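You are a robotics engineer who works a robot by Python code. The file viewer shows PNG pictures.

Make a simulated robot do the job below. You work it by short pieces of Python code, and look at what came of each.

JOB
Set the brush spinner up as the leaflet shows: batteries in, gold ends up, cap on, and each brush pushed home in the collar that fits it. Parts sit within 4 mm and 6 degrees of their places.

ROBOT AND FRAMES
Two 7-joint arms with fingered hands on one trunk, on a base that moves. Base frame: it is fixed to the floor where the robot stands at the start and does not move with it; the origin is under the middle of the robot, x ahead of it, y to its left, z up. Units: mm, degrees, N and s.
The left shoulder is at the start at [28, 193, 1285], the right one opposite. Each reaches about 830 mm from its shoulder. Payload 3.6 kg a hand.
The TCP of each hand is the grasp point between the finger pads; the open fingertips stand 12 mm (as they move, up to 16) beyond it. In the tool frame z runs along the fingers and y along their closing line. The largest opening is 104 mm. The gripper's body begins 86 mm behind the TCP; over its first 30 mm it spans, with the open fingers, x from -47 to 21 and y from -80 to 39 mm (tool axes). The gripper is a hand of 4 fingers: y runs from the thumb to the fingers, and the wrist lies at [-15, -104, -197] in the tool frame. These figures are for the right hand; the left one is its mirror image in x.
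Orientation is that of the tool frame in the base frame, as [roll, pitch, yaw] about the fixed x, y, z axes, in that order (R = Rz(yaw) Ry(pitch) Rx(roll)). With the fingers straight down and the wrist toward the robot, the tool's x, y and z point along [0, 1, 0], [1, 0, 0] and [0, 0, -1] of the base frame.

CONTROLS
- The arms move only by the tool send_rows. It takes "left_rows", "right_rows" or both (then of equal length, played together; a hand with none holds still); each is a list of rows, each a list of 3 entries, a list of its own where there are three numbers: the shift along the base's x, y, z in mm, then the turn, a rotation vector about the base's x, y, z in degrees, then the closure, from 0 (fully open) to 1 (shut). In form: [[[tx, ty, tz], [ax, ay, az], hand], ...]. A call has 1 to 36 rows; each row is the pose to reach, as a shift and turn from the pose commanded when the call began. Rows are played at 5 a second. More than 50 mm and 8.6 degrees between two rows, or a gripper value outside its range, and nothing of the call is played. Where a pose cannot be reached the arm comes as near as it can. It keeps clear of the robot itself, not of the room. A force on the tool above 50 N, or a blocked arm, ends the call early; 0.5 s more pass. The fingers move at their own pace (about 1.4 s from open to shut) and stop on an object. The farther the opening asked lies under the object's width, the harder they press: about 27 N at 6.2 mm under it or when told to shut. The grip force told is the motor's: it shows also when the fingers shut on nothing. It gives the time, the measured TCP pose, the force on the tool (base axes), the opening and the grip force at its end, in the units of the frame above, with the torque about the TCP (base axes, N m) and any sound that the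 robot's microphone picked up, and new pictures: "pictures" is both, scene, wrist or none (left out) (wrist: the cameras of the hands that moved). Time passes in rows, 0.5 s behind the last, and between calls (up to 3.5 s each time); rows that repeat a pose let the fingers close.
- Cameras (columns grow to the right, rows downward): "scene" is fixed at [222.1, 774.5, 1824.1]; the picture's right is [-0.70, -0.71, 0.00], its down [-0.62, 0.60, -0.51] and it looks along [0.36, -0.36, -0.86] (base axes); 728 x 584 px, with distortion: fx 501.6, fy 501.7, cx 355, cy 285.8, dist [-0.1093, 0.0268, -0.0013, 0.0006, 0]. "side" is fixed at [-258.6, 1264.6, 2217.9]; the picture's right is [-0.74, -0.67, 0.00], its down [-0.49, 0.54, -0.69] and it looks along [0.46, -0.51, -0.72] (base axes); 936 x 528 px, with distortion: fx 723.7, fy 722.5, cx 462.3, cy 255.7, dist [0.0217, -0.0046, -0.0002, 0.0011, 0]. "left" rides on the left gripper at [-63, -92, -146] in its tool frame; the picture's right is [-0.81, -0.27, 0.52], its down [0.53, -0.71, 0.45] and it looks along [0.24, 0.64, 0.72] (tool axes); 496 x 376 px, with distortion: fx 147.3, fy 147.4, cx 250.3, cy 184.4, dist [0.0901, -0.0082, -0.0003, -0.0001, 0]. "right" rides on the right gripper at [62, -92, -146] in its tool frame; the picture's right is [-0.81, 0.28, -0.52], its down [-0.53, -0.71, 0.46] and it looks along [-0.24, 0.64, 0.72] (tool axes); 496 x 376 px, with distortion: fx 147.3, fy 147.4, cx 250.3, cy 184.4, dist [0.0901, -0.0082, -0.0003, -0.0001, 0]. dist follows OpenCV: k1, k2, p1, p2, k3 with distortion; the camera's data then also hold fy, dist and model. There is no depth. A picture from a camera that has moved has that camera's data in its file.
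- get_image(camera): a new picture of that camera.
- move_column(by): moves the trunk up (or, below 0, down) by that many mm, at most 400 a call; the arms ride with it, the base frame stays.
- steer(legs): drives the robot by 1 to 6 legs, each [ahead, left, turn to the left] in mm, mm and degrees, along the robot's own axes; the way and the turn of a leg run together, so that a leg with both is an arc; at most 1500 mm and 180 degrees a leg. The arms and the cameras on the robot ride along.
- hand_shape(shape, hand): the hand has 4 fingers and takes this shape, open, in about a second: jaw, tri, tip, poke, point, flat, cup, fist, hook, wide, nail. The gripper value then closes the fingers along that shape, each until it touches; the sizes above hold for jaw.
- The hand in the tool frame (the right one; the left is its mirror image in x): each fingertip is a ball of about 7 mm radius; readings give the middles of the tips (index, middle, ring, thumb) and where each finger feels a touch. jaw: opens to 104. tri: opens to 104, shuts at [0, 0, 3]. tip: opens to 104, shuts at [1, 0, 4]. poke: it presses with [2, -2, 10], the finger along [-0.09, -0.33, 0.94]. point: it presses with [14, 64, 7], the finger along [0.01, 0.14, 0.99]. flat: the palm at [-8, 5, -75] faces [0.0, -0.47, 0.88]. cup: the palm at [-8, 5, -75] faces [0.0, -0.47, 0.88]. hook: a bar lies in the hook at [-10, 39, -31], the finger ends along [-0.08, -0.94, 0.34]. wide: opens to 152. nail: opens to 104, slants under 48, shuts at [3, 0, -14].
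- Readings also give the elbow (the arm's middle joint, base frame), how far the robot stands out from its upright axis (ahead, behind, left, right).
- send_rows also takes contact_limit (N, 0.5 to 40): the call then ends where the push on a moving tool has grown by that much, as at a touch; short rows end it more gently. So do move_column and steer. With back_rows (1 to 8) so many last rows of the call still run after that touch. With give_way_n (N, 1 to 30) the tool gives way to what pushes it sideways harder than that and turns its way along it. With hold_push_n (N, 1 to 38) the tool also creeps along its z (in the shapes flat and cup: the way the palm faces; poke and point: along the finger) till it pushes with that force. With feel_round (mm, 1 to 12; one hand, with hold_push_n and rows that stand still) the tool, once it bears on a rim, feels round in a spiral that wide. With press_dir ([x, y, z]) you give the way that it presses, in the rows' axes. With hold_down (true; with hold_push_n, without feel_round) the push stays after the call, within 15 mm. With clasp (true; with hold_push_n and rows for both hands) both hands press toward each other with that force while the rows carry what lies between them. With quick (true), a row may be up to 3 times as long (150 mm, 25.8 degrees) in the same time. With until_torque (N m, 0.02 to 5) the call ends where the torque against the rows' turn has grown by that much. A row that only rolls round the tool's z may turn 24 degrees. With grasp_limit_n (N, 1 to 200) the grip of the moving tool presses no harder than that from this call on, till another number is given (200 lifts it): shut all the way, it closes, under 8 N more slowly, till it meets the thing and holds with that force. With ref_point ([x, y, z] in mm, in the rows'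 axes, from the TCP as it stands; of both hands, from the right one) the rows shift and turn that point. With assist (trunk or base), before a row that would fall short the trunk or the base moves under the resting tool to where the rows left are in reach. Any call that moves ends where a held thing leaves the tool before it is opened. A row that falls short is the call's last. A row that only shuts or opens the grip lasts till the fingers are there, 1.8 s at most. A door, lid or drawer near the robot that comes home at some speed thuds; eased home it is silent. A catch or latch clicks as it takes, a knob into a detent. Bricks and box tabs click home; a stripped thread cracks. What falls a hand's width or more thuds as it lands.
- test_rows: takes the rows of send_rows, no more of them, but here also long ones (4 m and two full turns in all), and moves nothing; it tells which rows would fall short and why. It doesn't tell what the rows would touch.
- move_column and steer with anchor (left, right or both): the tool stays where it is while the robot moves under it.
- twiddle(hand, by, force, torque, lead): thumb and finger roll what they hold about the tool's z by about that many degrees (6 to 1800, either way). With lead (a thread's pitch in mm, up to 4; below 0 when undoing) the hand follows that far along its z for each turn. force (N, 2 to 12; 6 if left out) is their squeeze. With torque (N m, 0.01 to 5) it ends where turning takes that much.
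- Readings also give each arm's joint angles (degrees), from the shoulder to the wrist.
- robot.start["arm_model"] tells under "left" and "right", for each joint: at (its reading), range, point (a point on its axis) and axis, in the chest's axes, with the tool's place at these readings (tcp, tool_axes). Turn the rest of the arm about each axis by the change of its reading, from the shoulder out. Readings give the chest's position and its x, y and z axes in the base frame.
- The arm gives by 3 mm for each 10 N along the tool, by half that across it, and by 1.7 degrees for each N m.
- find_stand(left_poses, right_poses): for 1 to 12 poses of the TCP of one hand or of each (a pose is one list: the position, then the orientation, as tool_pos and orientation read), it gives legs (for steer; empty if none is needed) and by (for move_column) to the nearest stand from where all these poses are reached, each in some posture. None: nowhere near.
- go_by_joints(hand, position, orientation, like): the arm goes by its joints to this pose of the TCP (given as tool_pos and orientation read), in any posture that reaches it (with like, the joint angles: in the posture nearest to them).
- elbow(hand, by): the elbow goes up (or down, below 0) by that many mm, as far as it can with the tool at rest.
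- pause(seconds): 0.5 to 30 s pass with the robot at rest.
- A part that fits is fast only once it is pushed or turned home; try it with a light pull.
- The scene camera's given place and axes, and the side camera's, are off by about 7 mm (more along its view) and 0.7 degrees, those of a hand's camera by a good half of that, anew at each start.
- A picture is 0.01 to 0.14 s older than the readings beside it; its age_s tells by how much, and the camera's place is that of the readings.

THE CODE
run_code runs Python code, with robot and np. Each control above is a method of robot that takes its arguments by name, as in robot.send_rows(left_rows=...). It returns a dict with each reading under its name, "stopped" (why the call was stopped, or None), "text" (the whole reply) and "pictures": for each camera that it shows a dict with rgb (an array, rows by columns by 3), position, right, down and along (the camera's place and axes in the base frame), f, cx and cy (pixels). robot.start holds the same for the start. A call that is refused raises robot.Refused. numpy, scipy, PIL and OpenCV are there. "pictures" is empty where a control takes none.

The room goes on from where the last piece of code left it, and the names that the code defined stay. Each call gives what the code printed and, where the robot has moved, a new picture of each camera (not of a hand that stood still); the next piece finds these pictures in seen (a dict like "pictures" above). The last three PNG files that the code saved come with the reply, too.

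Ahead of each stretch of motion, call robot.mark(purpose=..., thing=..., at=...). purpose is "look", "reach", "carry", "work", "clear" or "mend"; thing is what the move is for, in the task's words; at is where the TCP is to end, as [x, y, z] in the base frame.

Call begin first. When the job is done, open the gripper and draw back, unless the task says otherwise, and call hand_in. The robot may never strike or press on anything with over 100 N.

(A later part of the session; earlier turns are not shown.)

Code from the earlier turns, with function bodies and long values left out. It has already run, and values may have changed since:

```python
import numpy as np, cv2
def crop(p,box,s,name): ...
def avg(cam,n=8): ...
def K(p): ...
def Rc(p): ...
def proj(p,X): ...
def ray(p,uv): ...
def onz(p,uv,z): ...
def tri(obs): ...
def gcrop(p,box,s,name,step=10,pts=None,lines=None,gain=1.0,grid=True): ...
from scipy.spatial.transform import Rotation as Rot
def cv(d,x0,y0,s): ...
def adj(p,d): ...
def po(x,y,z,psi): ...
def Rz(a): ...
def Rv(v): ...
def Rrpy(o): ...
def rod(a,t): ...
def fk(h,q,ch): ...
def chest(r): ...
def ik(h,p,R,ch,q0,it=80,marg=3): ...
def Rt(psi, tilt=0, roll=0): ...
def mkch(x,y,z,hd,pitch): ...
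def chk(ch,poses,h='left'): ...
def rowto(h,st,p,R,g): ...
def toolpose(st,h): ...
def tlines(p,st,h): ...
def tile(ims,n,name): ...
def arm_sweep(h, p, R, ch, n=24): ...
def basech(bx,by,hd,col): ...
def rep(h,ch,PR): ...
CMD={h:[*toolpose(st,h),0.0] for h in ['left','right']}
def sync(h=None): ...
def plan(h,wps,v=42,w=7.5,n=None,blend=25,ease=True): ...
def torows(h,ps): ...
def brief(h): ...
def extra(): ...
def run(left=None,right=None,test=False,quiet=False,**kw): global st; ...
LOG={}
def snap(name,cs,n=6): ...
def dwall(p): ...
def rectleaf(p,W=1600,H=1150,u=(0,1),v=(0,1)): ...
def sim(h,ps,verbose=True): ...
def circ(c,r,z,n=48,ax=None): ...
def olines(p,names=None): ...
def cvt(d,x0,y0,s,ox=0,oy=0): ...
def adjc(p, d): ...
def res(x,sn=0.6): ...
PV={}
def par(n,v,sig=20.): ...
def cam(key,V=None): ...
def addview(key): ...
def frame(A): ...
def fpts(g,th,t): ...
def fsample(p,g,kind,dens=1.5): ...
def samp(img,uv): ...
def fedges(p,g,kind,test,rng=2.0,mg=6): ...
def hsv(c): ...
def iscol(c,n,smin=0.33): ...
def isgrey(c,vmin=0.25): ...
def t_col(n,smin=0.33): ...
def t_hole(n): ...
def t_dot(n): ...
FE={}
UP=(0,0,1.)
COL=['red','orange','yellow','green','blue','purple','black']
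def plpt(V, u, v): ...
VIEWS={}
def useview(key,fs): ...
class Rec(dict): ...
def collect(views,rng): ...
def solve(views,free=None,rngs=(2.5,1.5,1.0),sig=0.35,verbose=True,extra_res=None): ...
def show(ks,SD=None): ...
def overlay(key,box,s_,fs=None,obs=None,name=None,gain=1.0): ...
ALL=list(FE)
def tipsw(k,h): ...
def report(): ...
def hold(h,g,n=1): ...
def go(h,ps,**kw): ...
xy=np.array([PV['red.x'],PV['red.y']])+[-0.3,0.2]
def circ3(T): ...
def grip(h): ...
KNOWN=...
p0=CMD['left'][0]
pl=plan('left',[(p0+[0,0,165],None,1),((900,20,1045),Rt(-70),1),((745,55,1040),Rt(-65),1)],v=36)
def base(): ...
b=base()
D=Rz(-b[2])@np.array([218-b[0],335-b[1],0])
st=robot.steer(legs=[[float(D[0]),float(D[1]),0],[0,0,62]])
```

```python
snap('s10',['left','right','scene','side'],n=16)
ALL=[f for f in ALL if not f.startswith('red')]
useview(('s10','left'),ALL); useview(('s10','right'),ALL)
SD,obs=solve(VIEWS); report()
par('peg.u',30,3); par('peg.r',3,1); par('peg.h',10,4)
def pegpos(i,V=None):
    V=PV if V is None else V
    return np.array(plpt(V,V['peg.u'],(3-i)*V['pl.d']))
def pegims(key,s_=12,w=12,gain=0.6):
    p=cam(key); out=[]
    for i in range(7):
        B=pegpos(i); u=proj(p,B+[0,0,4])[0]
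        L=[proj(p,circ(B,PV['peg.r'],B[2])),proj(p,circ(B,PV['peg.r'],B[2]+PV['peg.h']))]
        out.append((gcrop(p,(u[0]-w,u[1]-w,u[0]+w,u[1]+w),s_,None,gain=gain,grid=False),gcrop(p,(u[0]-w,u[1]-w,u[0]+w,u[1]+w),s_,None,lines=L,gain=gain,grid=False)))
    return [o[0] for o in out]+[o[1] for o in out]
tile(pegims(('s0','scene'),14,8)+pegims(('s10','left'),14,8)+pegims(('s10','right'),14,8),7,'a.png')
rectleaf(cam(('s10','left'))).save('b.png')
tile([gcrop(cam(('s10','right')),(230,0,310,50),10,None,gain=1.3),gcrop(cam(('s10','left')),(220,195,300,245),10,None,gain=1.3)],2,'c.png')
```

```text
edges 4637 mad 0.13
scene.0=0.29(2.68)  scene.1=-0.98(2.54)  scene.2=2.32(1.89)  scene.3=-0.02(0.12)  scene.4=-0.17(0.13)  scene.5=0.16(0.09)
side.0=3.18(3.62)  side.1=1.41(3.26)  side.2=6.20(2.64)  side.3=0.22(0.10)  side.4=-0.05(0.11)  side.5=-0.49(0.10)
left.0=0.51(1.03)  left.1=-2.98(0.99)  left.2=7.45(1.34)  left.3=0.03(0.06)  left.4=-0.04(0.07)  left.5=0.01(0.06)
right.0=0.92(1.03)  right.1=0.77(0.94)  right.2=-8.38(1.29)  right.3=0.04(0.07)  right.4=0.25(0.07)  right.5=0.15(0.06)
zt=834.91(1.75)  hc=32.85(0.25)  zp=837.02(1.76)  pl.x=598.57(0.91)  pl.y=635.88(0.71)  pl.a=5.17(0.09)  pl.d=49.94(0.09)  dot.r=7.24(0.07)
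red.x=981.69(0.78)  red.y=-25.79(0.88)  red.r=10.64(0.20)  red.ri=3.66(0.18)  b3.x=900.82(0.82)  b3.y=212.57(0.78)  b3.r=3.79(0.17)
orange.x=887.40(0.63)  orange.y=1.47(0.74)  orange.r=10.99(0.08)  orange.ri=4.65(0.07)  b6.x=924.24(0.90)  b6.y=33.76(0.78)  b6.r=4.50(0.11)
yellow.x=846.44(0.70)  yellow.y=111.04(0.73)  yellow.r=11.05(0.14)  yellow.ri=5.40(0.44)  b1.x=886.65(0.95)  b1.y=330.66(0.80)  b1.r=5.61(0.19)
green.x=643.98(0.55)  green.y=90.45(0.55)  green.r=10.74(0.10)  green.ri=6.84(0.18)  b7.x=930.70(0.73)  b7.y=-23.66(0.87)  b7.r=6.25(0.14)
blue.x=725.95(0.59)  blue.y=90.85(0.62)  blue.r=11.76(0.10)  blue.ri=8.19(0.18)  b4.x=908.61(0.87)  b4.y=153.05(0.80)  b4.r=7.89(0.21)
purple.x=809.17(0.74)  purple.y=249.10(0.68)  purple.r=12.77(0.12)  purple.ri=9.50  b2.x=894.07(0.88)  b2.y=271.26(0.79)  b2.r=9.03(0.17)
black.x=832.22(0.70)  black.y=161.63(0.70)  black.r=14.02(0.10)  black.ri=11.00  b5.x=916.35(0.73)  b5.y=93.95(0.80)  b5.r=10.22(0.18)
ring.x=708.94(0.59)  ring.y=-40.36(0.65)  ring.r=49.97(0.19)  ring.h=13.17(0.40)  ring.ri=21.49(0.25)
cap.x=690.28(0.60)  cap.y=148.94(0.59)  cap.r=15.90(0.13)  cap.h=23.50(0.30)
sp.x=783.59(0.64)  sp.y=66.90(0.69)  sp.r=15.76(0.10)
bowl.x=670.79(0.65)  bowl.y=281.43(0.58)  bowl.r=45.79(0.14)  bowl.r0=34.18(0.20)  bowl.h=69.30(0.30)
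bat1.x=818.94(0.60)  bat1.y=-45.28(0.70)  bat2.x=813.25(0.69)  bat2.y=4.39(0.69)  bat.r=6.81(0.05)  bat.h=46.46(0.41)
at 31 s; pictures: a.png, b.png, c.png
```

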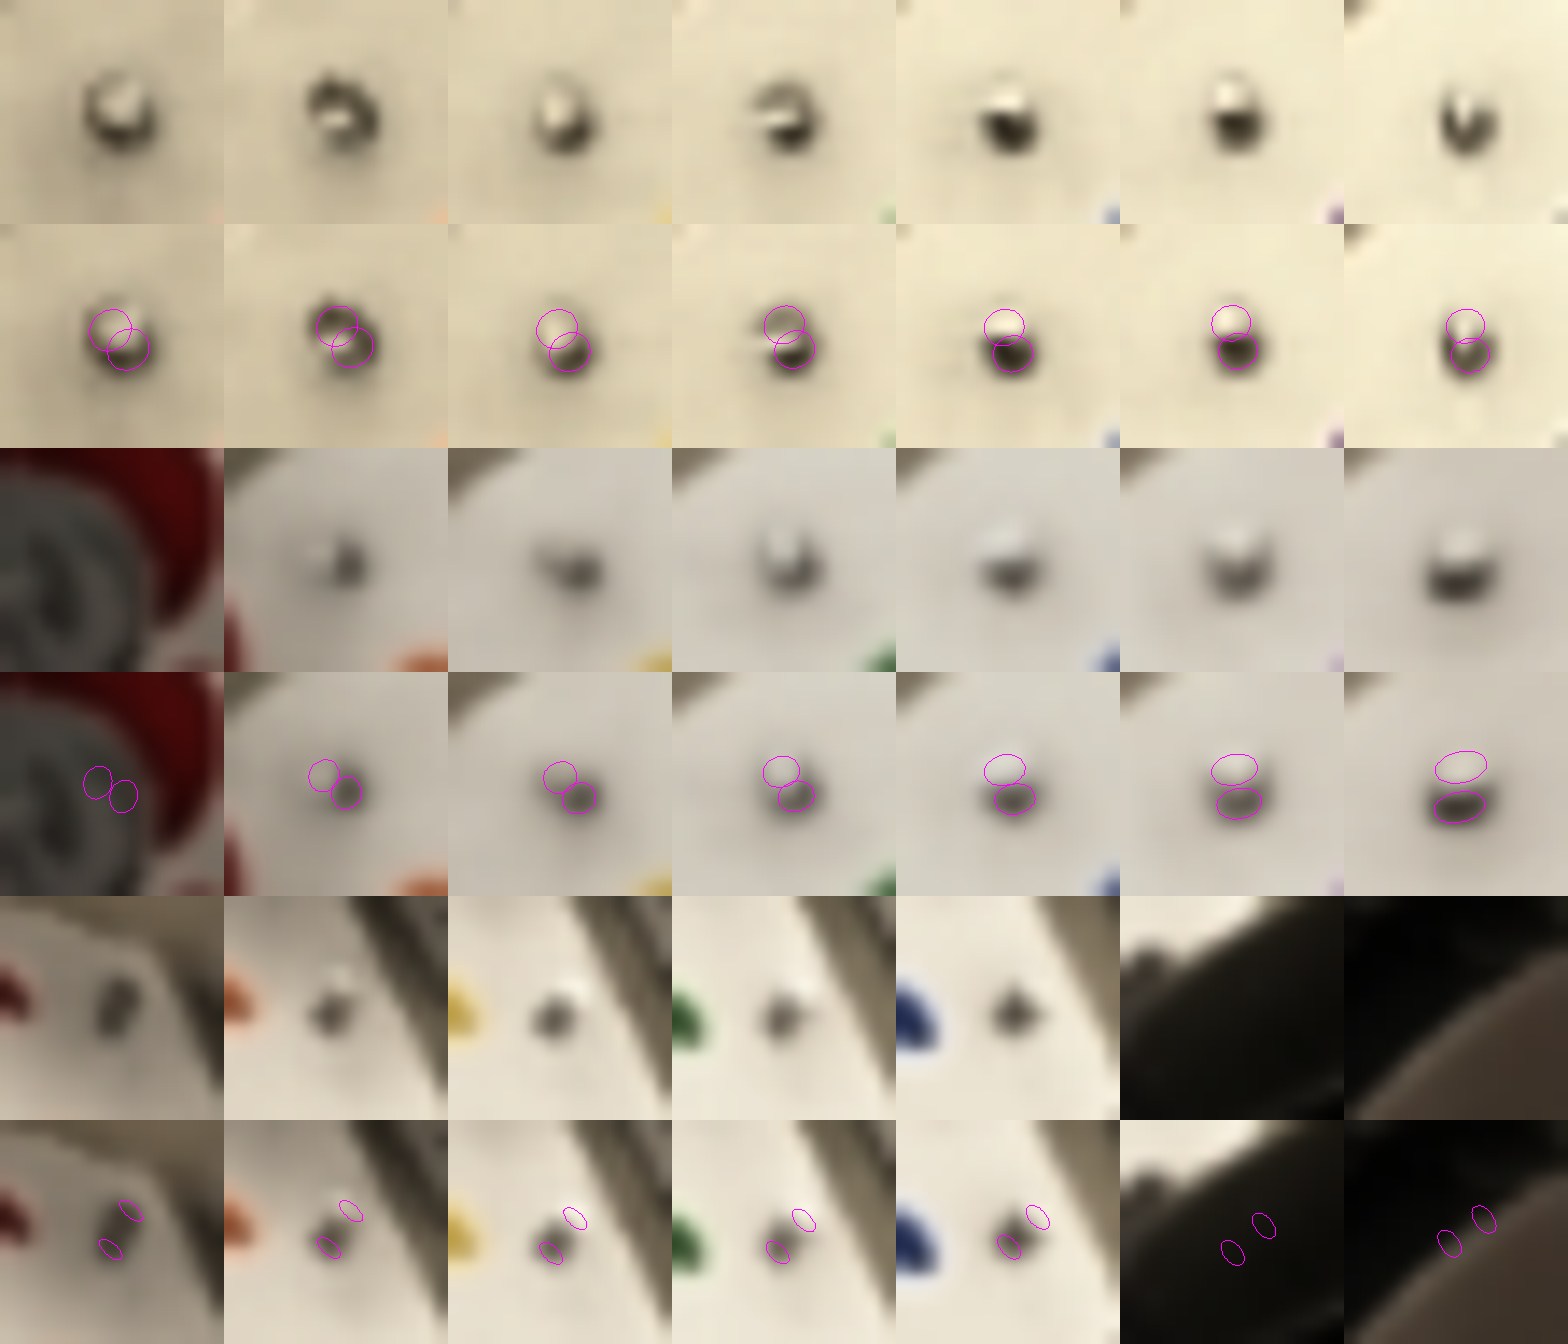

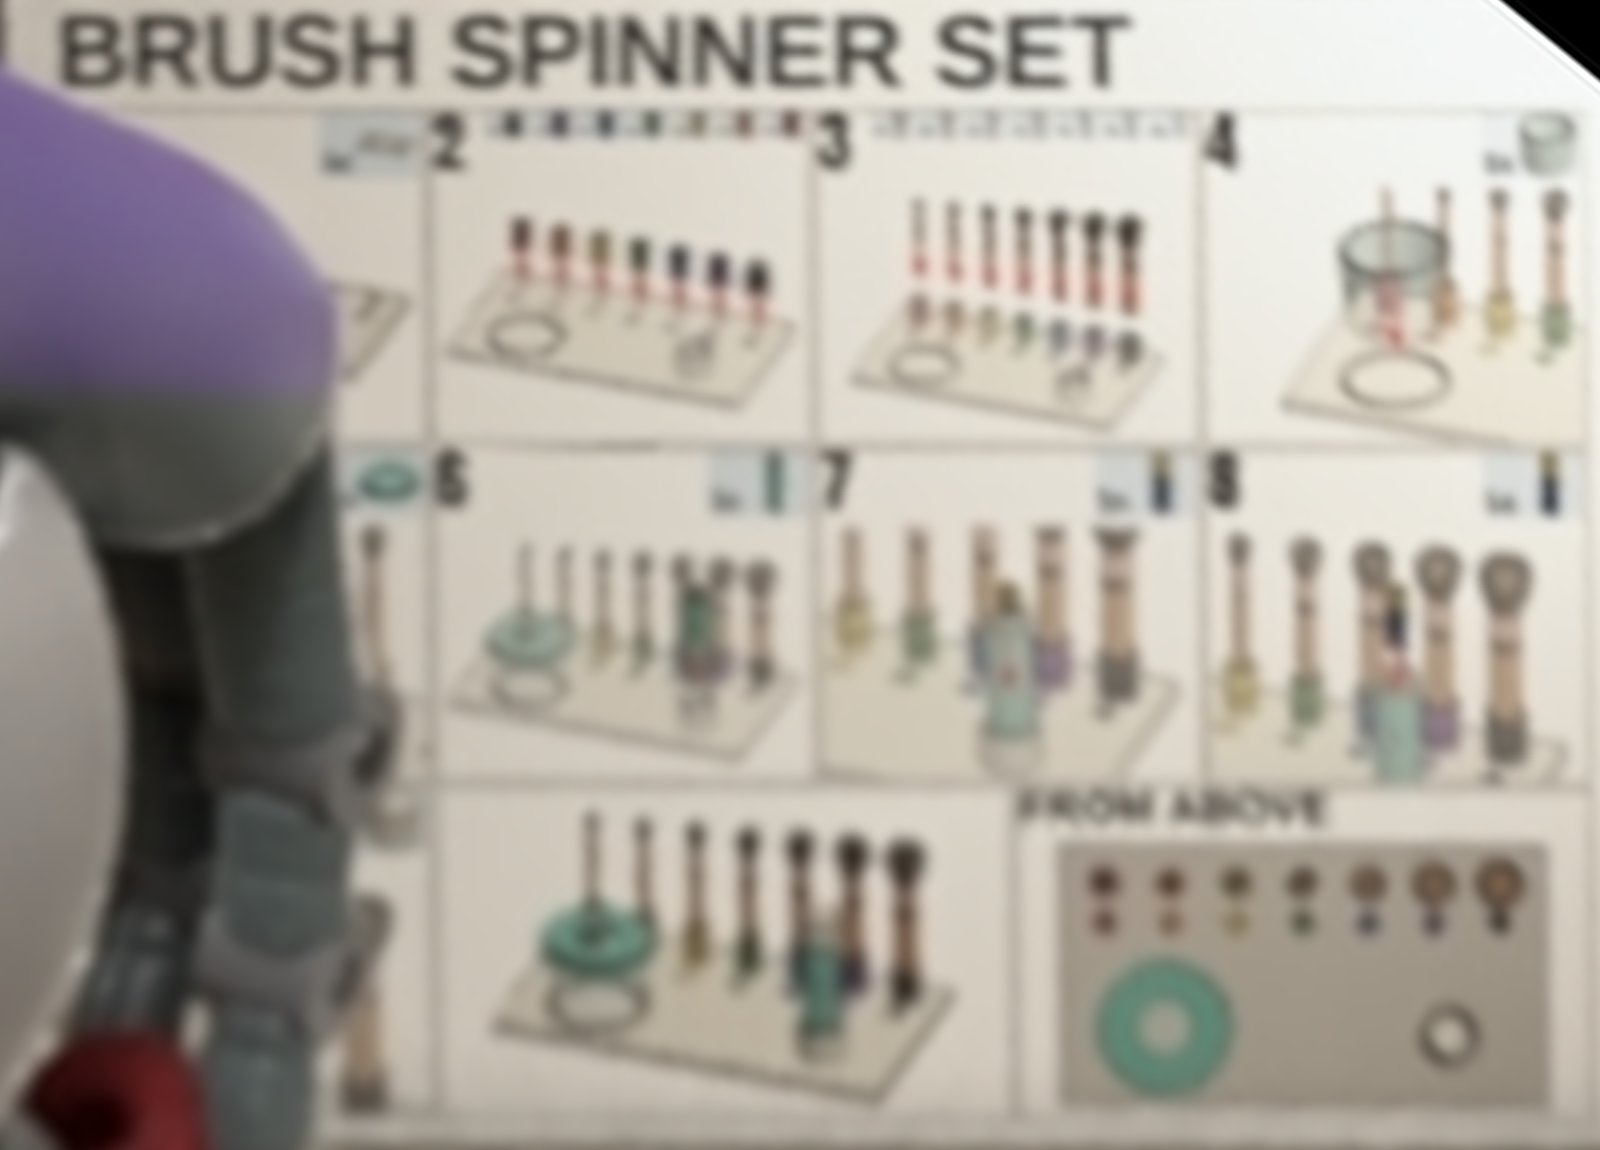

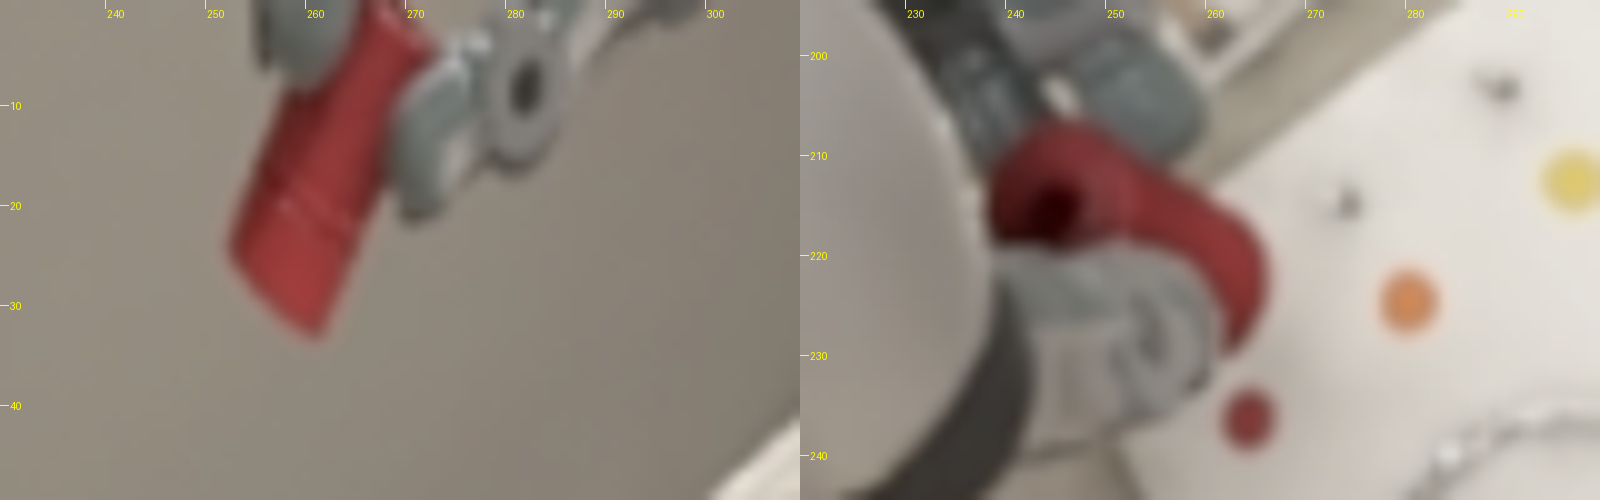

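```python
for k in ['s7','s8']: print(k,LOG[k]['left']['position'],LOG[k]['left']['along'],LOG[k]['st']['left_tool_pos'],[round(PV[f'{k}.left.{j}'],2) for j in range(6)])
# nominal mounts from all snapshots
MT={}
for h in ['left','right']:
    a=[];b=[]
    for k in LOG:
        if h in LOG[k]:
            t,R=toolpose(LOG[k]['st'],h); p=LOG[k][h]; a.append(R.T@(p['position']-t)); b.append(R.T@Rc(p).T)
    MT[h]=(np.mean(a,0),Rot.from_matrix(np.array(b)).mean().as_matrix()); print(h,np.round(MT[h][0],2),np.round(np.std(a,0),2))
def tool_of(k,h,V=None):
    # tool pose of snapshot k, consistent with that hand's camera (incl. per-view correction)
    V=PV if V is None else V
    if h not in LOG[k]: return toolpose(LOG[k]['st'],h)
    p=adjc(LOG[k][h],np.array([V.get(f'{k}.{h}.{j}',0) for j in range(6)]))
    R=Rc(p).T@MT[h][1].T; return p['position']-R@MT[h][0],R
def held_geom(V,nm,k,h):
    t,R=tool_of(k,h,V); A=np.array([V[nm+'.ax'],V[nm+'.ay'],-57.3]); A/=np.linalg.norm(A)
    G=np.array([V[nm+'.gx'],V[nm+'.gy'],3.3]); B=G-A*V[nm+'.L']
    return t+R@B,R@A
def t_any(n,smin=0.33): return lambda ci,co: iscol(ci,n,smin)&(hsv(co)[1]<0.27)&(hsv(co)[2]>0.22)
def held_collar(n,h,ks,g0,L0):
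    nm='H'+n
    if nm+'.gx' not in PV:
        par(nm+'.gx',g0[0],1.5);par(nm+'.gy',g0[1],1.5);par(nm+'.L',L0,1.0);par(nm+'.ax',0,3);par(nm+'.ay',0,3)
    for k in ks:
        FE[nm+k]=dict(fn=lambda V,k=k:(*held_geom(V,nm,k,h),V[n+'.r'],0,V[n+'.r'],V['hc']),kind='sbt',test=t_any(n))
        if n!='black': FE[nm+k+'h']=dict(fn=lambda V,k=k:(*held_geom(V,nm,k,h),V[n+'.ri'],0,V[n+'.ri'],V['hc']),kind='n',test=t_hole(n))
    return nm
def held_show(nm,SD=None):
    show([nm+e for e in('.gx','.gy','.L','.ax','.ay')],SD)
    A=np.array([PV[nm+'.ax'],PV[nm+'.ay'],-57.3]); A/=np.linalg.norm(A); B=np.array([PV[nm+'.gx'],PV[nm+'.gy'],3.3])-A*PV[nm+'.L']
    print('bottom in tool',np.round(B,2)); return B,A
nm=held_collar('red','left',['s9','s10'],(2.7,1.2),862.4-3.3-834.9)
FE['Hreds10r']=dict(FE['Hreds10'],kind='s')
V_={('s9','left'):['Hreds9'],('s10','left'):['Hreds10'],('s10','right'):['Hreds10r']}
SD,obs=solve(V_,free=lambda k:k.startswith('Hred'))
B,A=held_show(nm,SD)
tile([overlay(('s10','right'),(230,0,310,50),10,['Hreds10'],obs,gain=1.3),overlay(('s10','left'),(220,195,300,245),10,['Hreds10','Hreds10h'],obs,gain=1.3),overlay(('s9','left'),(220,195,300,245),10,['Hreds9','Hreds9h'],obs,gain=1.3)],2,'c.png')
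print(pegpos(0))
```

```text
s7 [ 892.8   44.2 1009.1] [ 0.4333 -0.5391 -0.7223] [980.6, -22.3, 862.4] [np.float64(0.34), np.float64(0.11), np.float64(-0.3), np.float64(-0.02), np.float64(0.05), np.float64(-0.02)]
s8 [ 892.9   44.4 1009.2] [ 0.4342 -0.5383 -0.7223] [980.9, -21.9, 862.5] [np.float64(0.34), np.float64(0.13), np.float64(-0.36), np.float64(-0.02), np.float64(0.04), np.float64(-0.01)]
left [ -63.06  -91.52 -146.91] [0.73 0.7  0.38]
right [  62.67  -92.29 -147.33] [1.   0.51 0.87]
edges 86 mad 0.24
Hred.gx=2.59(0.40)  Hred.gy=2.20(0.45)  Hred.L=24.34(0.63)  Hred.ax=1.85(1.05)  Hred.ay=0.76(1.25)
bottom in tool [ 1.81  1.88 27.63]
[614.95102464 787.80467441 837.02332728]
at 31 s; pictures: c.png
```

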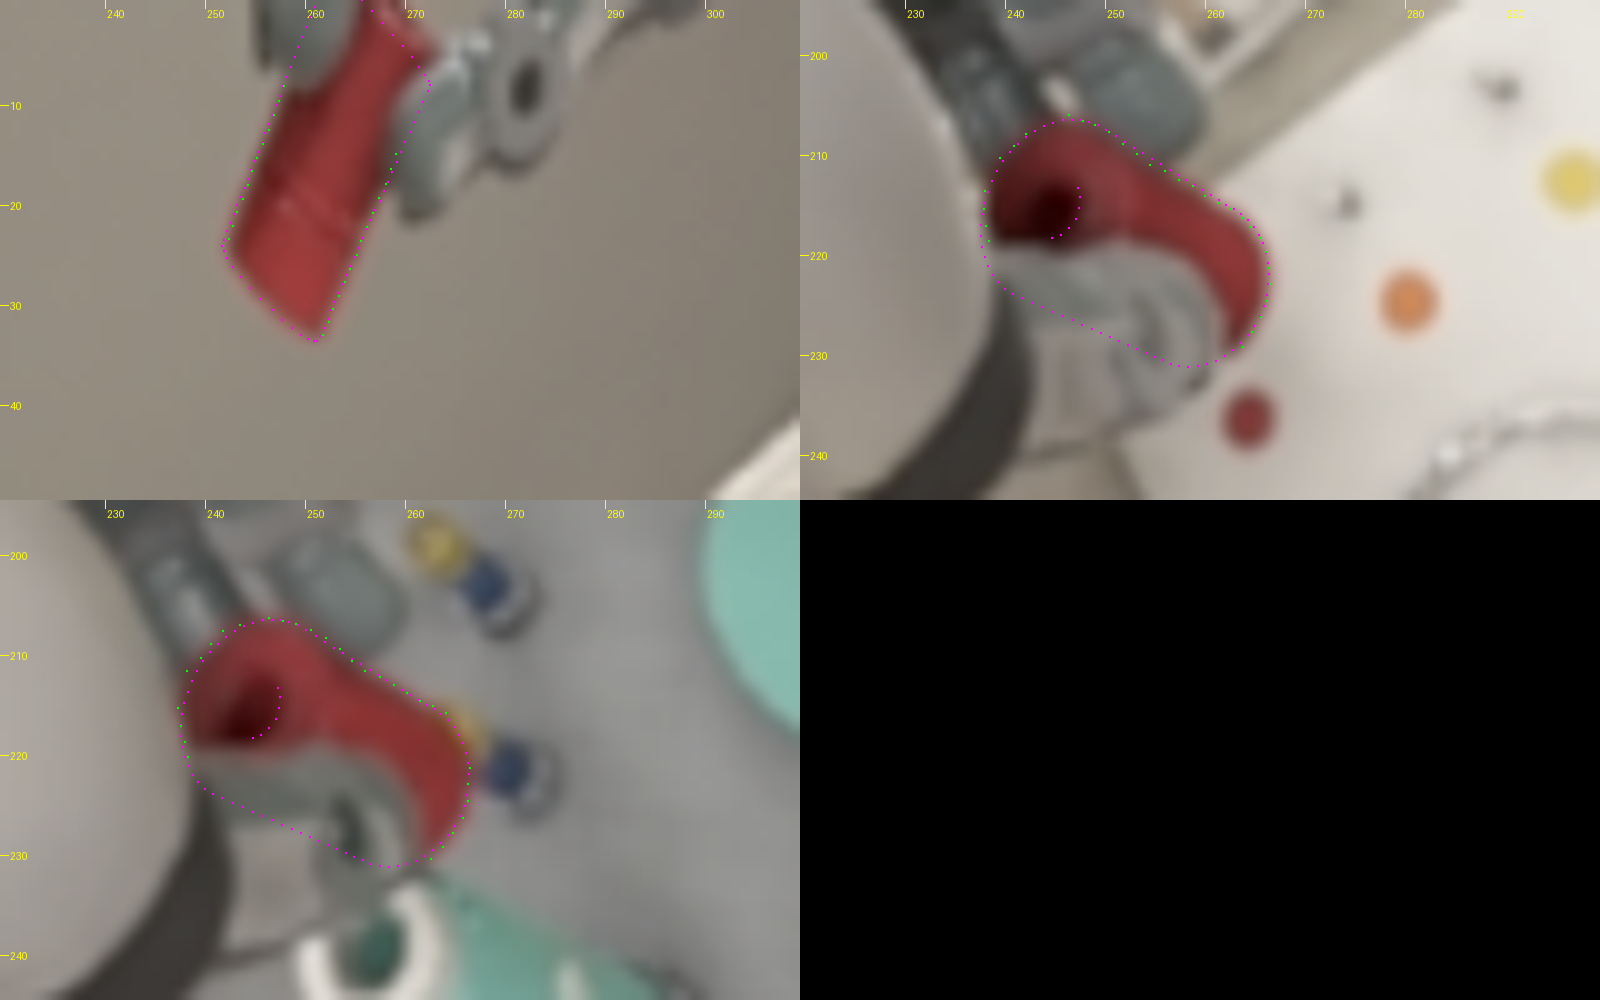

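```python
Rg=Rt(10); tgt=pegpos(0)+[0,0,15]-Rg@B
pl=plan('left',[(tgt+[-4,-4,35],Rg,1),(tgt,Rg,1)],v=36); sim('left',pl)
if run(left=pl,test=True):
    run(left=pl); grip('left')
DOTS=['dot_'+n for n in COL]
def look_held(k,h,nm_fn,static,others=('scene',),free_extra=()):
    snap(k,[h]+list(others),n=12); useview((k,h),static); nm=nm_fn([k])
    V_={(k,h):static+[f for f in FE if f.startswith(nm+k)]}
    for c in others: addview((k,c)); V_[k,c]=[nm+k]
    SD,obs=solve(V_,free=lambda x:x.startswith(nm+'.') or x.startswith(f'{k}.{h}.'))
    return nm,SD,obs
nm,SD,obs=look_held('s11','left',lambda ks:held_collar('red','left',ks,None,None),[f for f in ALL if f!='dot_red'],others=('right','scene'))
B,A=held_show(nm,SD); Bw,Aw=held_geom(PV,nm,'s11','left'); print('bottom',Bw.round(2),'peg',pegpos(0).round(2),'diff',(pegpos(0)-Bw).round(2),[round(PV[f's11.left.{j}'],2) for j in range(6)])
for i in range(7): FE[f'peg{i}']=dict(fn=lambda V,i=i:(pegpos(i,V),UP,V['peg.r'],0,V['peg.r'],V['peg.h']),kind='sbc',test=None)
PV['peg.r']=3.5;PV['peg.h']=8
u=proj(cam(('s11','right')),Bw)[0]
tile([overlay(('s11','left'),(225,170,345,260),8,DOTS+['Hreds11']+[f'peg{i}' for i in range(7)],obs),overlay(('s11','right'),(u[0]-40,u[1]-35,u[0]+40,u[1]+35),10,DOTS+['Hreds11','peg0','peg1'],obs)],2,'a.png')
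```

```text
sim q [  2.  41.  18. 102.  40. -62.   5.] maxerr 0.0 elbow end [ 224.  734. 1052.] min z 1052 min wall 962
TEST every row is in reach
left 
left pos [613.5 785.4 879.4] psi 9.8 z [ 0.002 -0.001 -1.   ] F [0.8, 0.1, -1.5] T [0.02, 0.01, -0.03] w 11.8 gf 17.6 | stop: None
tips [[-8.7, 10.4, 3.0], [8.2, 15.8, 4.1], [25.0, -3.9, -64.7], [-1.1, -14.1, 3.3]] -> (array([3.7, 0.8]), np.float64(15.7)) touch [[-6.0, 6.5, 4.3], [7.0, 10.7, 4.1], None, [-1.0, -8.9, 2.6]] -> (array([3. , 0.9]), np.float64(10.6))
edges 137 mad 0.24
Hred.gx=2.48(0.48)  Hred.gy=1.36(0.58)  Hred.L=23.91(0.75)  Hred.ax=1.70(0.96)  Hred.ay=0.60(1.25)
bottom in tool [ 1.77  1.11 27.2 ]
bottom [613.7  787.16 853.51] peg [614.95 787.8  837.02] diff [  1.25   0.64 -16.49] [np.float64(0.1), np.float64(-0.95), np.float64(-0.39), np.float64(0.06), np.float64(0.04), np.float64(-0.07)]
at 33 s; pictures: scene, left, side, a.png
```

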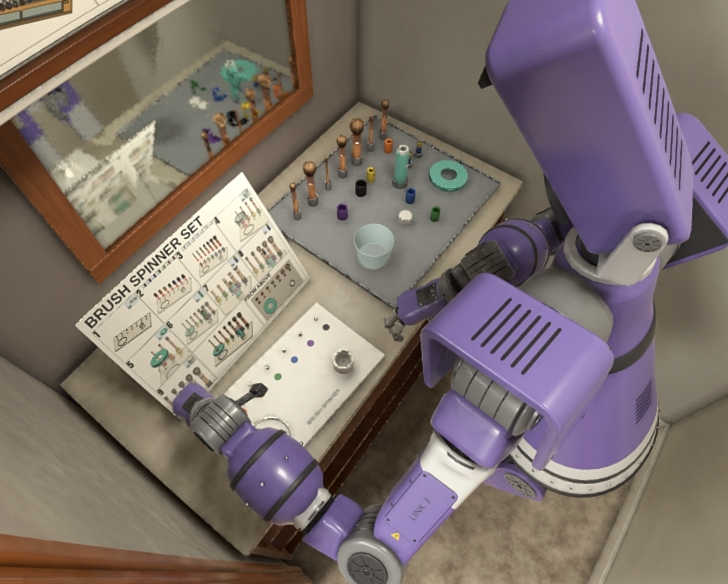

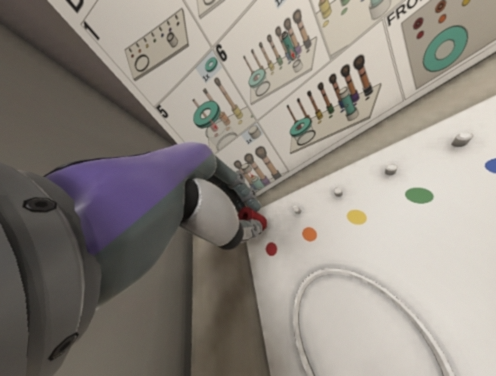

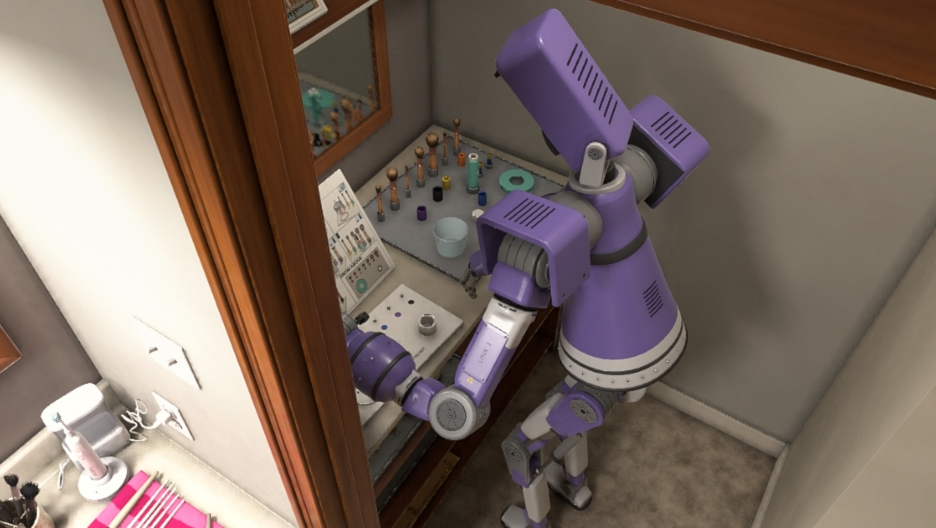

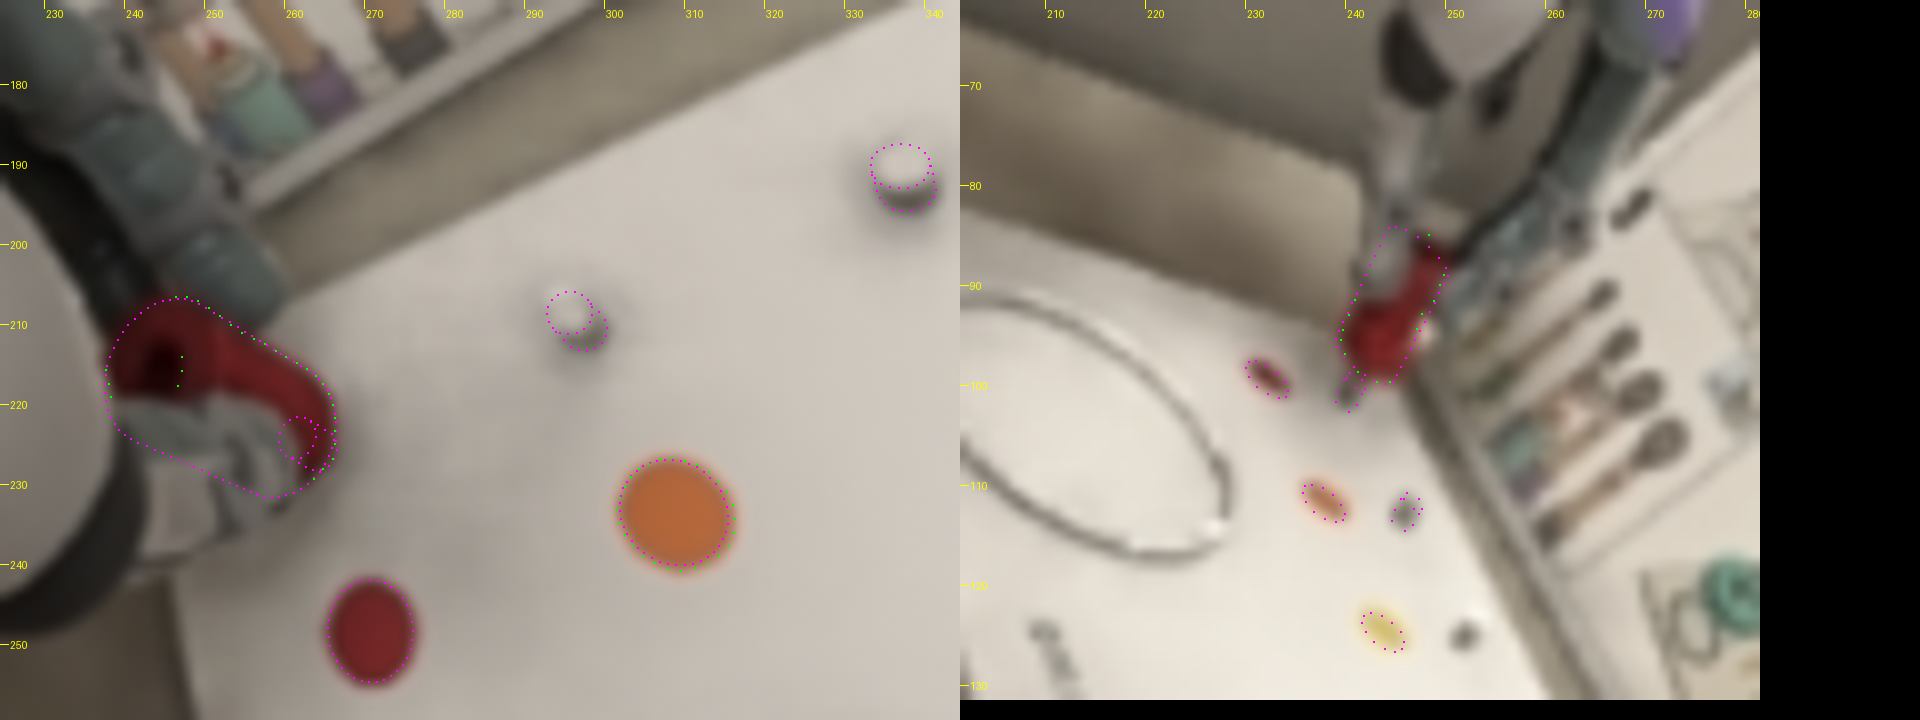

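```python
def lin(h,d,n,g=None):
    p,R,g0=CMD[h]; return [(p+np.array(d,float)*(i+1)/n,R.copy(),g0 if g is None else g) for i in range(n)]
def insert(h,dxy,dz,step=3.0,lim=5,first=4.0):
    p,R,g=CMD[h]; p1=p+[dxy[0],dxy[1],-first]; n=int(np.ceil((dz-first)/step))
    ps=[(p1,R,g)]+[(p1+[0,0,-(dz-first)*(i+1)/n],R,g) for i in range(n)]
    z0=st[h+'_tool_pos'][2]; go(h,ps,contact_limit=lim); print('went down %.1f'%(z0-st[h+'_tool_pos'][2]))
insert('left',(1.25,0.64),22); grip('left')
```

```text
left pos [615.2 785.6 863.3] psi 9.8 z [ 0.002  0.    -1.   ] F [-0.9, -0.9, 1.4] T [-0.01, 0.02, -0.02] w 11.8 gf 18.6 | stop: stopped in row 7 (left hand): the force on the tool changed by as much as was asked; the commanded pose now lies on the row's line, as far along as the tool got
   {'stopped in row 7 (left hand)': "the force on the tool changed by as much as was asked; the commanded pose now lies on the row's line, as far along as the tool got"}
went down 16.1
tips [[-8.7, 10.4, 3.0], [7.7, 14.7, 3.1], [25.0, -3.9, -64.7], [-1.7, -14.2, 3.0]] -> (array([2.7, 0.3]), np.float64(15.2)) touch [[-6.8, 6.9, 3.9], [6.8, 11.4, 2.1], None, [-1.3, -8.5, 2.2]] -> (array([2.5, 1.5]), np.float64(10.7))
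at 35 s; pictures: scene, left, side
```

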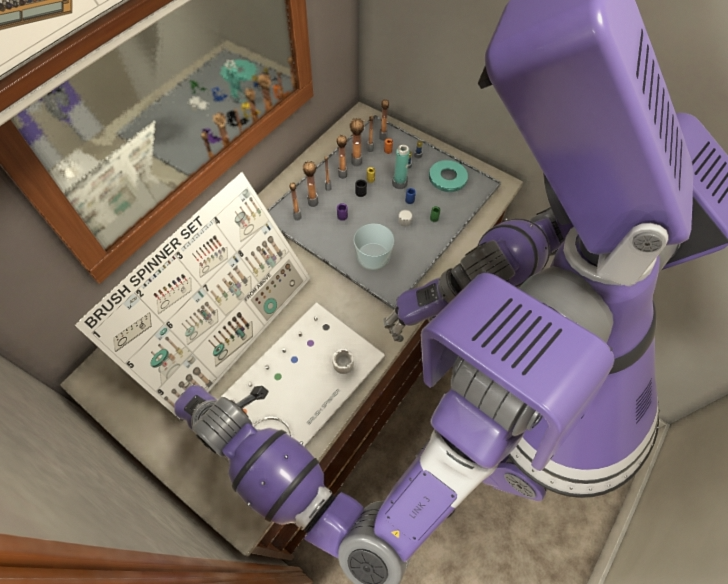

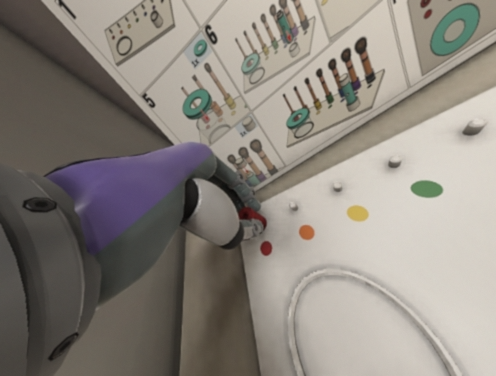

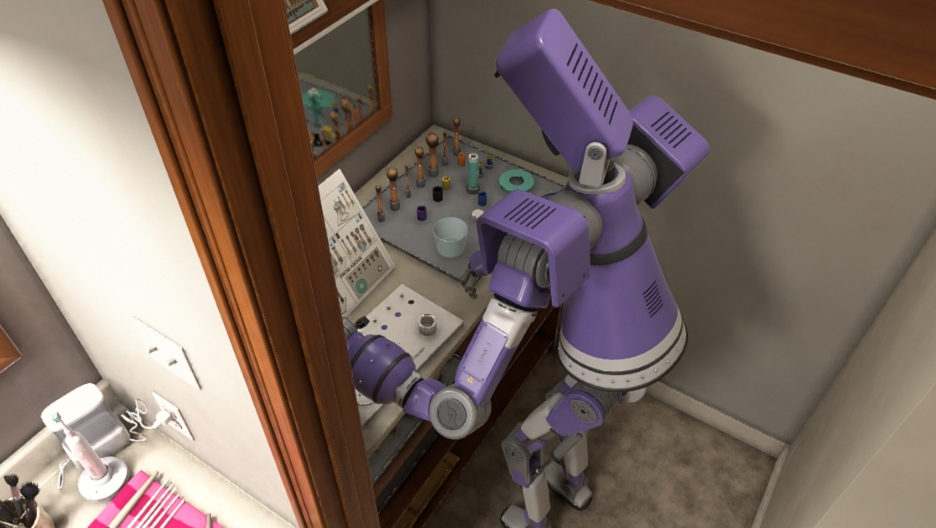

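```python
robot.mark(purpose='work',thing='red collar',at=[615,786,862])
go('left',hold('left',1.0,3),hold_push_n=10); grip('left'); print([l for l in st['text'].split('\n') if not l.startswith(('left_','right_'))])
nm,SD,obs=look_held('s12','left',lambda ks:held_collar('red','left',ks,None,None),[f for f in ALL if f!='dot_red'],others=('right',))
B,A=held_show(nm,SD); Bw,Aw=held_geom(PV,nm,'s12','left'); print('bottom',Bw.round(2),'peg',pegpos(0).round(2),'diff',(pegpos(0)-Bw).round(2),[round(PV[f's12.left.{j}'],2) for j in range(6)])
u=proj(cam(('s12','right')),Bw)[0]
tile([overlay(('s12','left'),(225,170,345,260),8,DOTS+['Hreds12']+[f'peg{i}' for i in range(7)],obs),overlay(('s12','right'),(u[0]-40,u[1]-35,u[0]+40,u[1]+35),10,DOTS+['Hreds12','peg0','peg1'],obs)],2,'a.png')
rectleaf(cam(('s12','left')),1600,800,u=(0,1),v=(0.35,1)).save('b.png')
```

```text
left pos [616.8 786.6 863.1] psi 9.8 z [ 0.007 -0.002 -1.   ] F [-0.4, -1.6, 9.1] T [-0.01, 0.04, -0.01] w 11.8 gf 17.8 | stop: None
   {'left_mean force': [-0.49, -1.19, 6.06], 'right_mean force': [0.12, 0.04, -0.21]}
tips [[-8.2, 9.1, 3.7], [7.7, 14.7, 3.1], [25.0, -3.9, -64.7], [-0.5, -14.3, 3.1]] -> (array([3.9, 0.1]), np.float64(15.1)) touch [[-5.7, 6.9, 4.0], [6.9, 11.1, 3.0], None, [0.1, -8.8, 3.2]] -> (array([3.2, 1.3]), np.float64(10.5))
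['clock: 36.0', "left joints allow a turn about the tool's z of: [150.0, -200.0]", 'trunk travel left (down, up): [-506.0, 30.0]', 'robot x, y, heading: [217.7, 331.7, 0.8]', 'stands out: [455.0, 260.0, 506.0, 353.0]', 'chest position: [226.1, 329.3, 1289.8]', 'chest axes: [[0.9705, 0.0114, -0.2407], [-0.0116, 0.9999, 0.0006], [0.2407, 0.0022, 0.9706]]', 'stops so far: 2']
edges 137 mad 0.33
Hred.gx=2.67(0.46)  Hred.gy=1.53(0.63)  Hred.L=23.55(0.79)  Hred.ax=0.40(0.91)  Hred.ay=2.61(1.36)
bottom in tool [ 2.51  0.46 26.83]
bottom [615.38 788.8  836.61] peg [614.95 787.8  837.02] diff [-0.43 -1.    0.42] [np.float64(-0.17), np.float64(-0.11), np.float64(-0.29), np.float64(-0.01), np.float64(-0.0), np.float64(-0.04)]
at 36 s; pictures: scene, side, a.png, b.png
```

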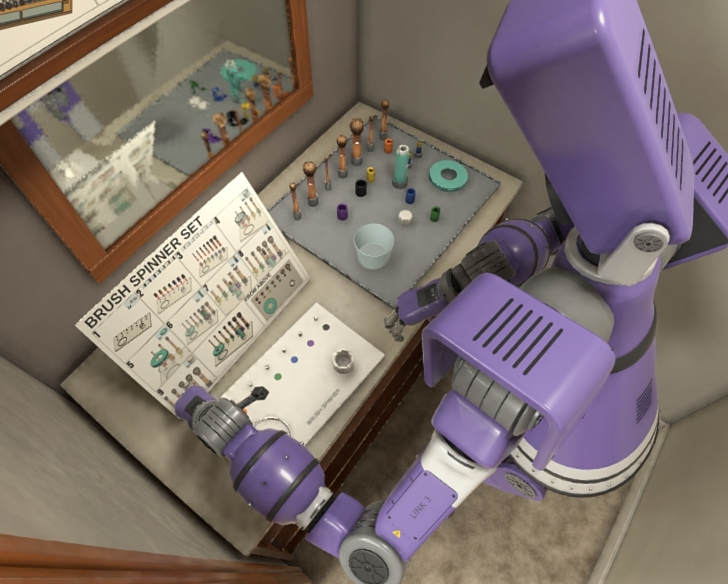

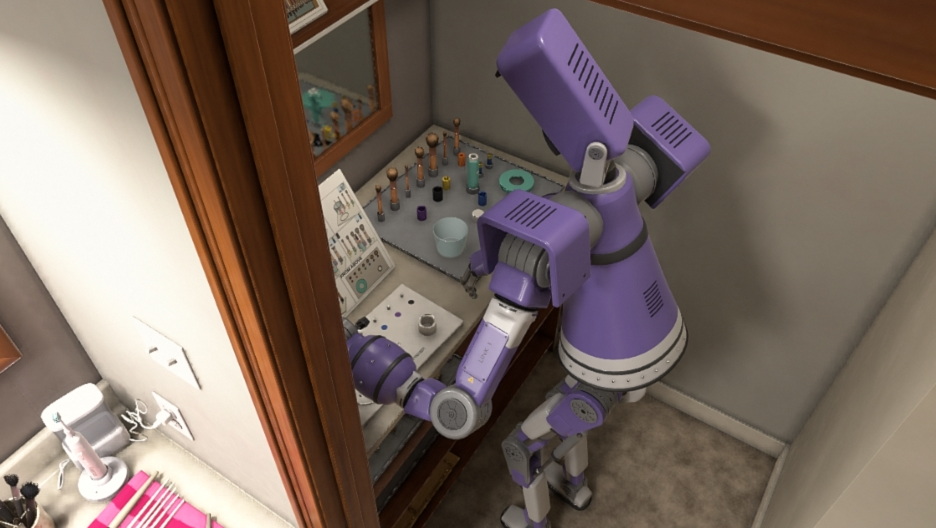

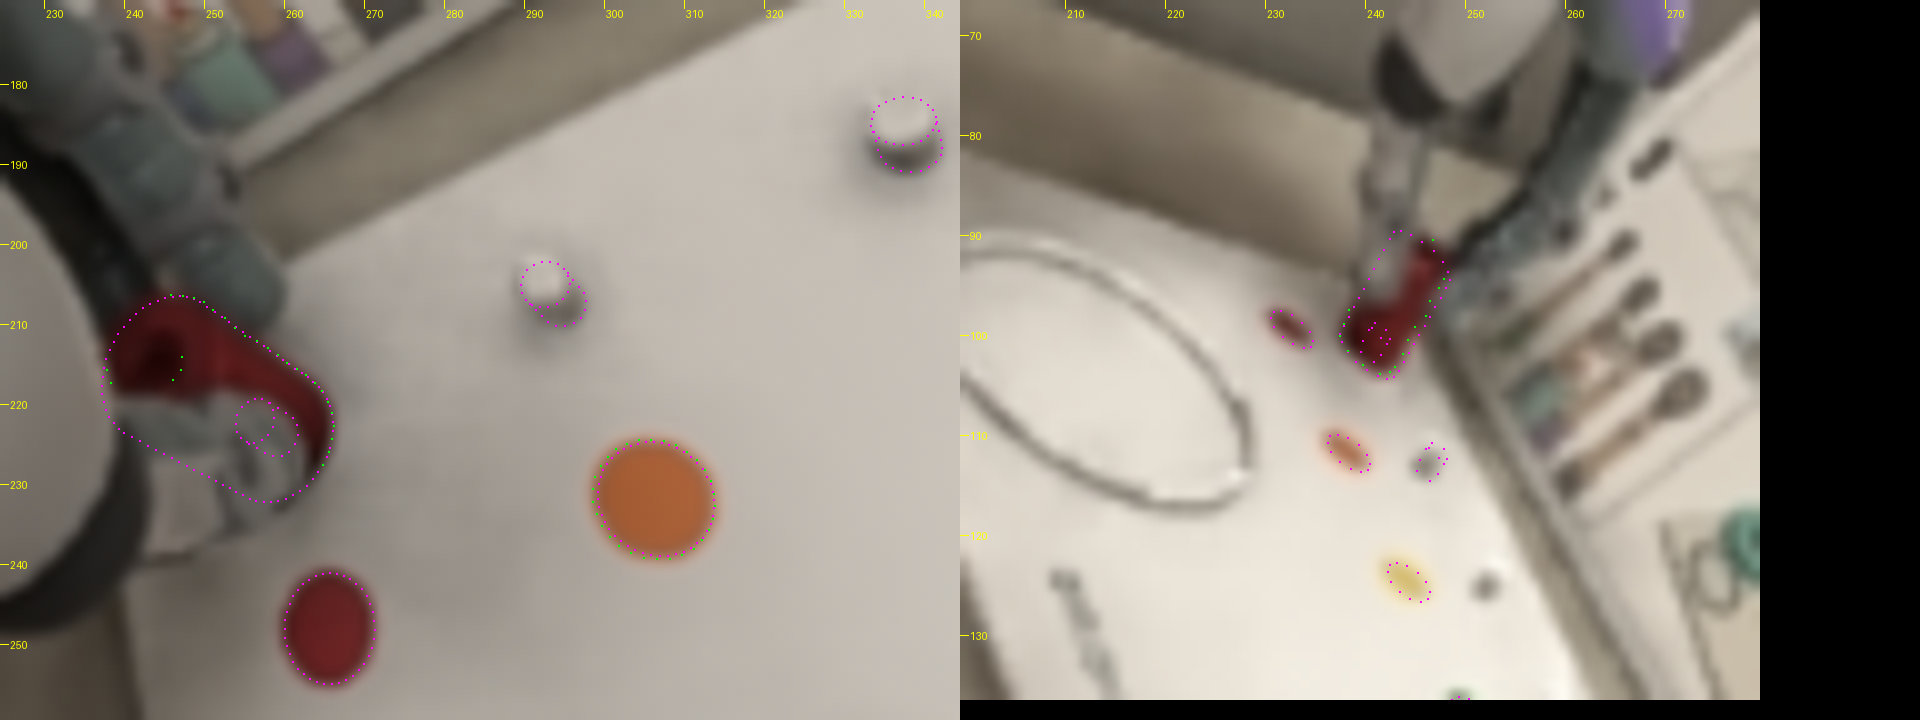

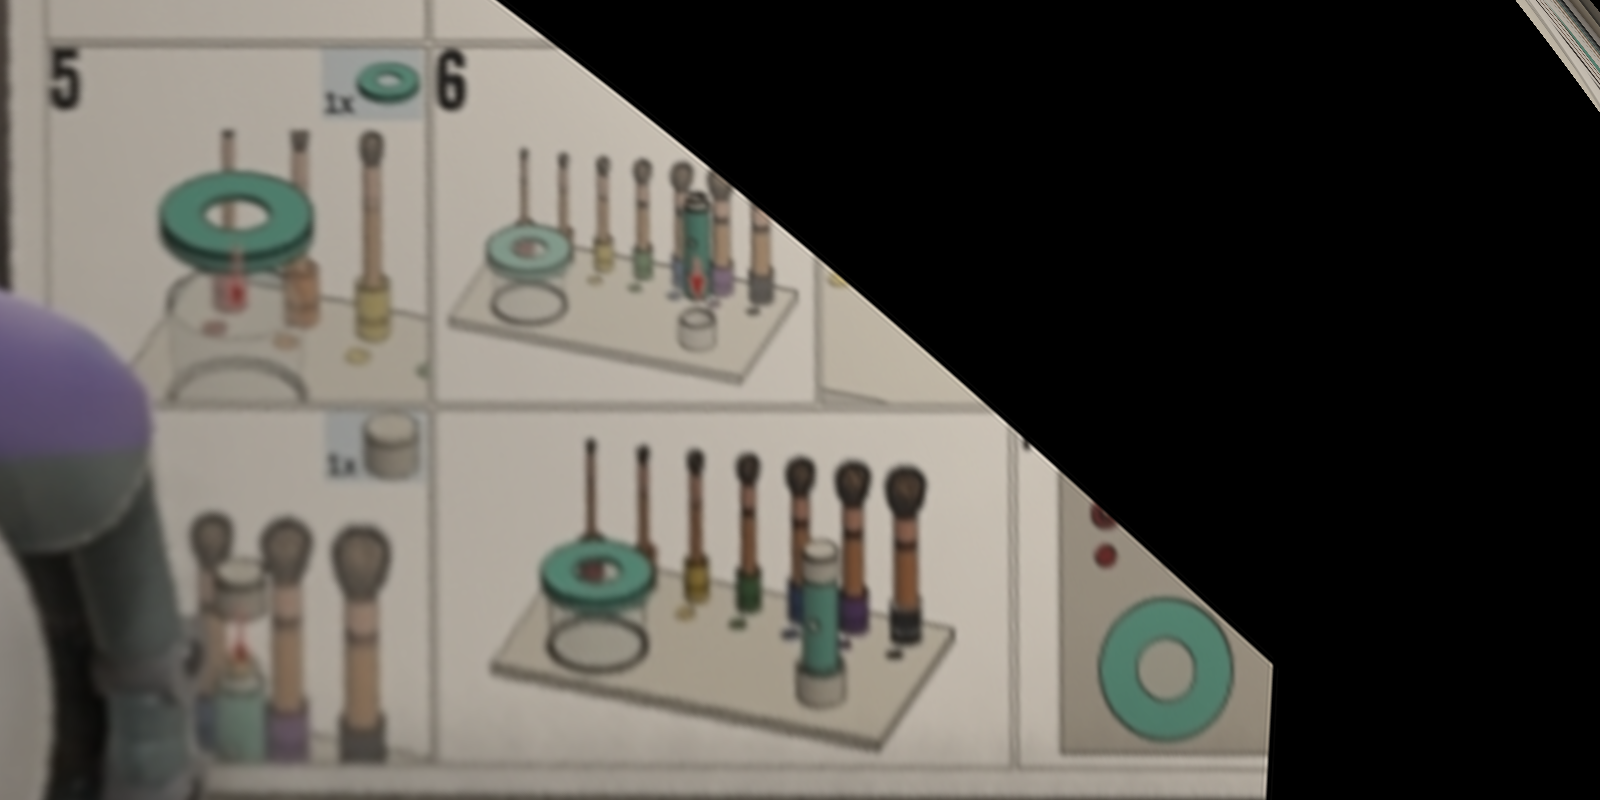

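```python
KNOWN|={'right_mean force'}
go('left',lin('left',(-0.8,-0.5,4.5),2)+lin('left',(-0.8,-0.5,4.5),1)*2); grip('left')
```

```text
left pos [614.1 785.9 864.6] psi 9.8 z [ 0.004 -0.001 -1.   ] F [0.5, 0.3, 2.7] T [0.04, 0.03, -0.03] w 11.8 gf 17.9 | stop: None
   {'left_mean force': [0.78, -0.23, 3.22]}
tips [[-8.2, 9.1, 3.7], [7.7, 14.7, 3.1], [25.0, -3.9, -64.7], [-0.5, -14.3, 3.1]] -> (array([3.9, 0.1]), np.float64(15.1)) touch [[-6.5, 6.8, 3.8], [7.4, 11.8, 4.1], None, [0.4, -8.7, 2.8]] -> (array([3.1, 1.8]), np.float64(10.9))
at 37 s; pictures: scene, side
```

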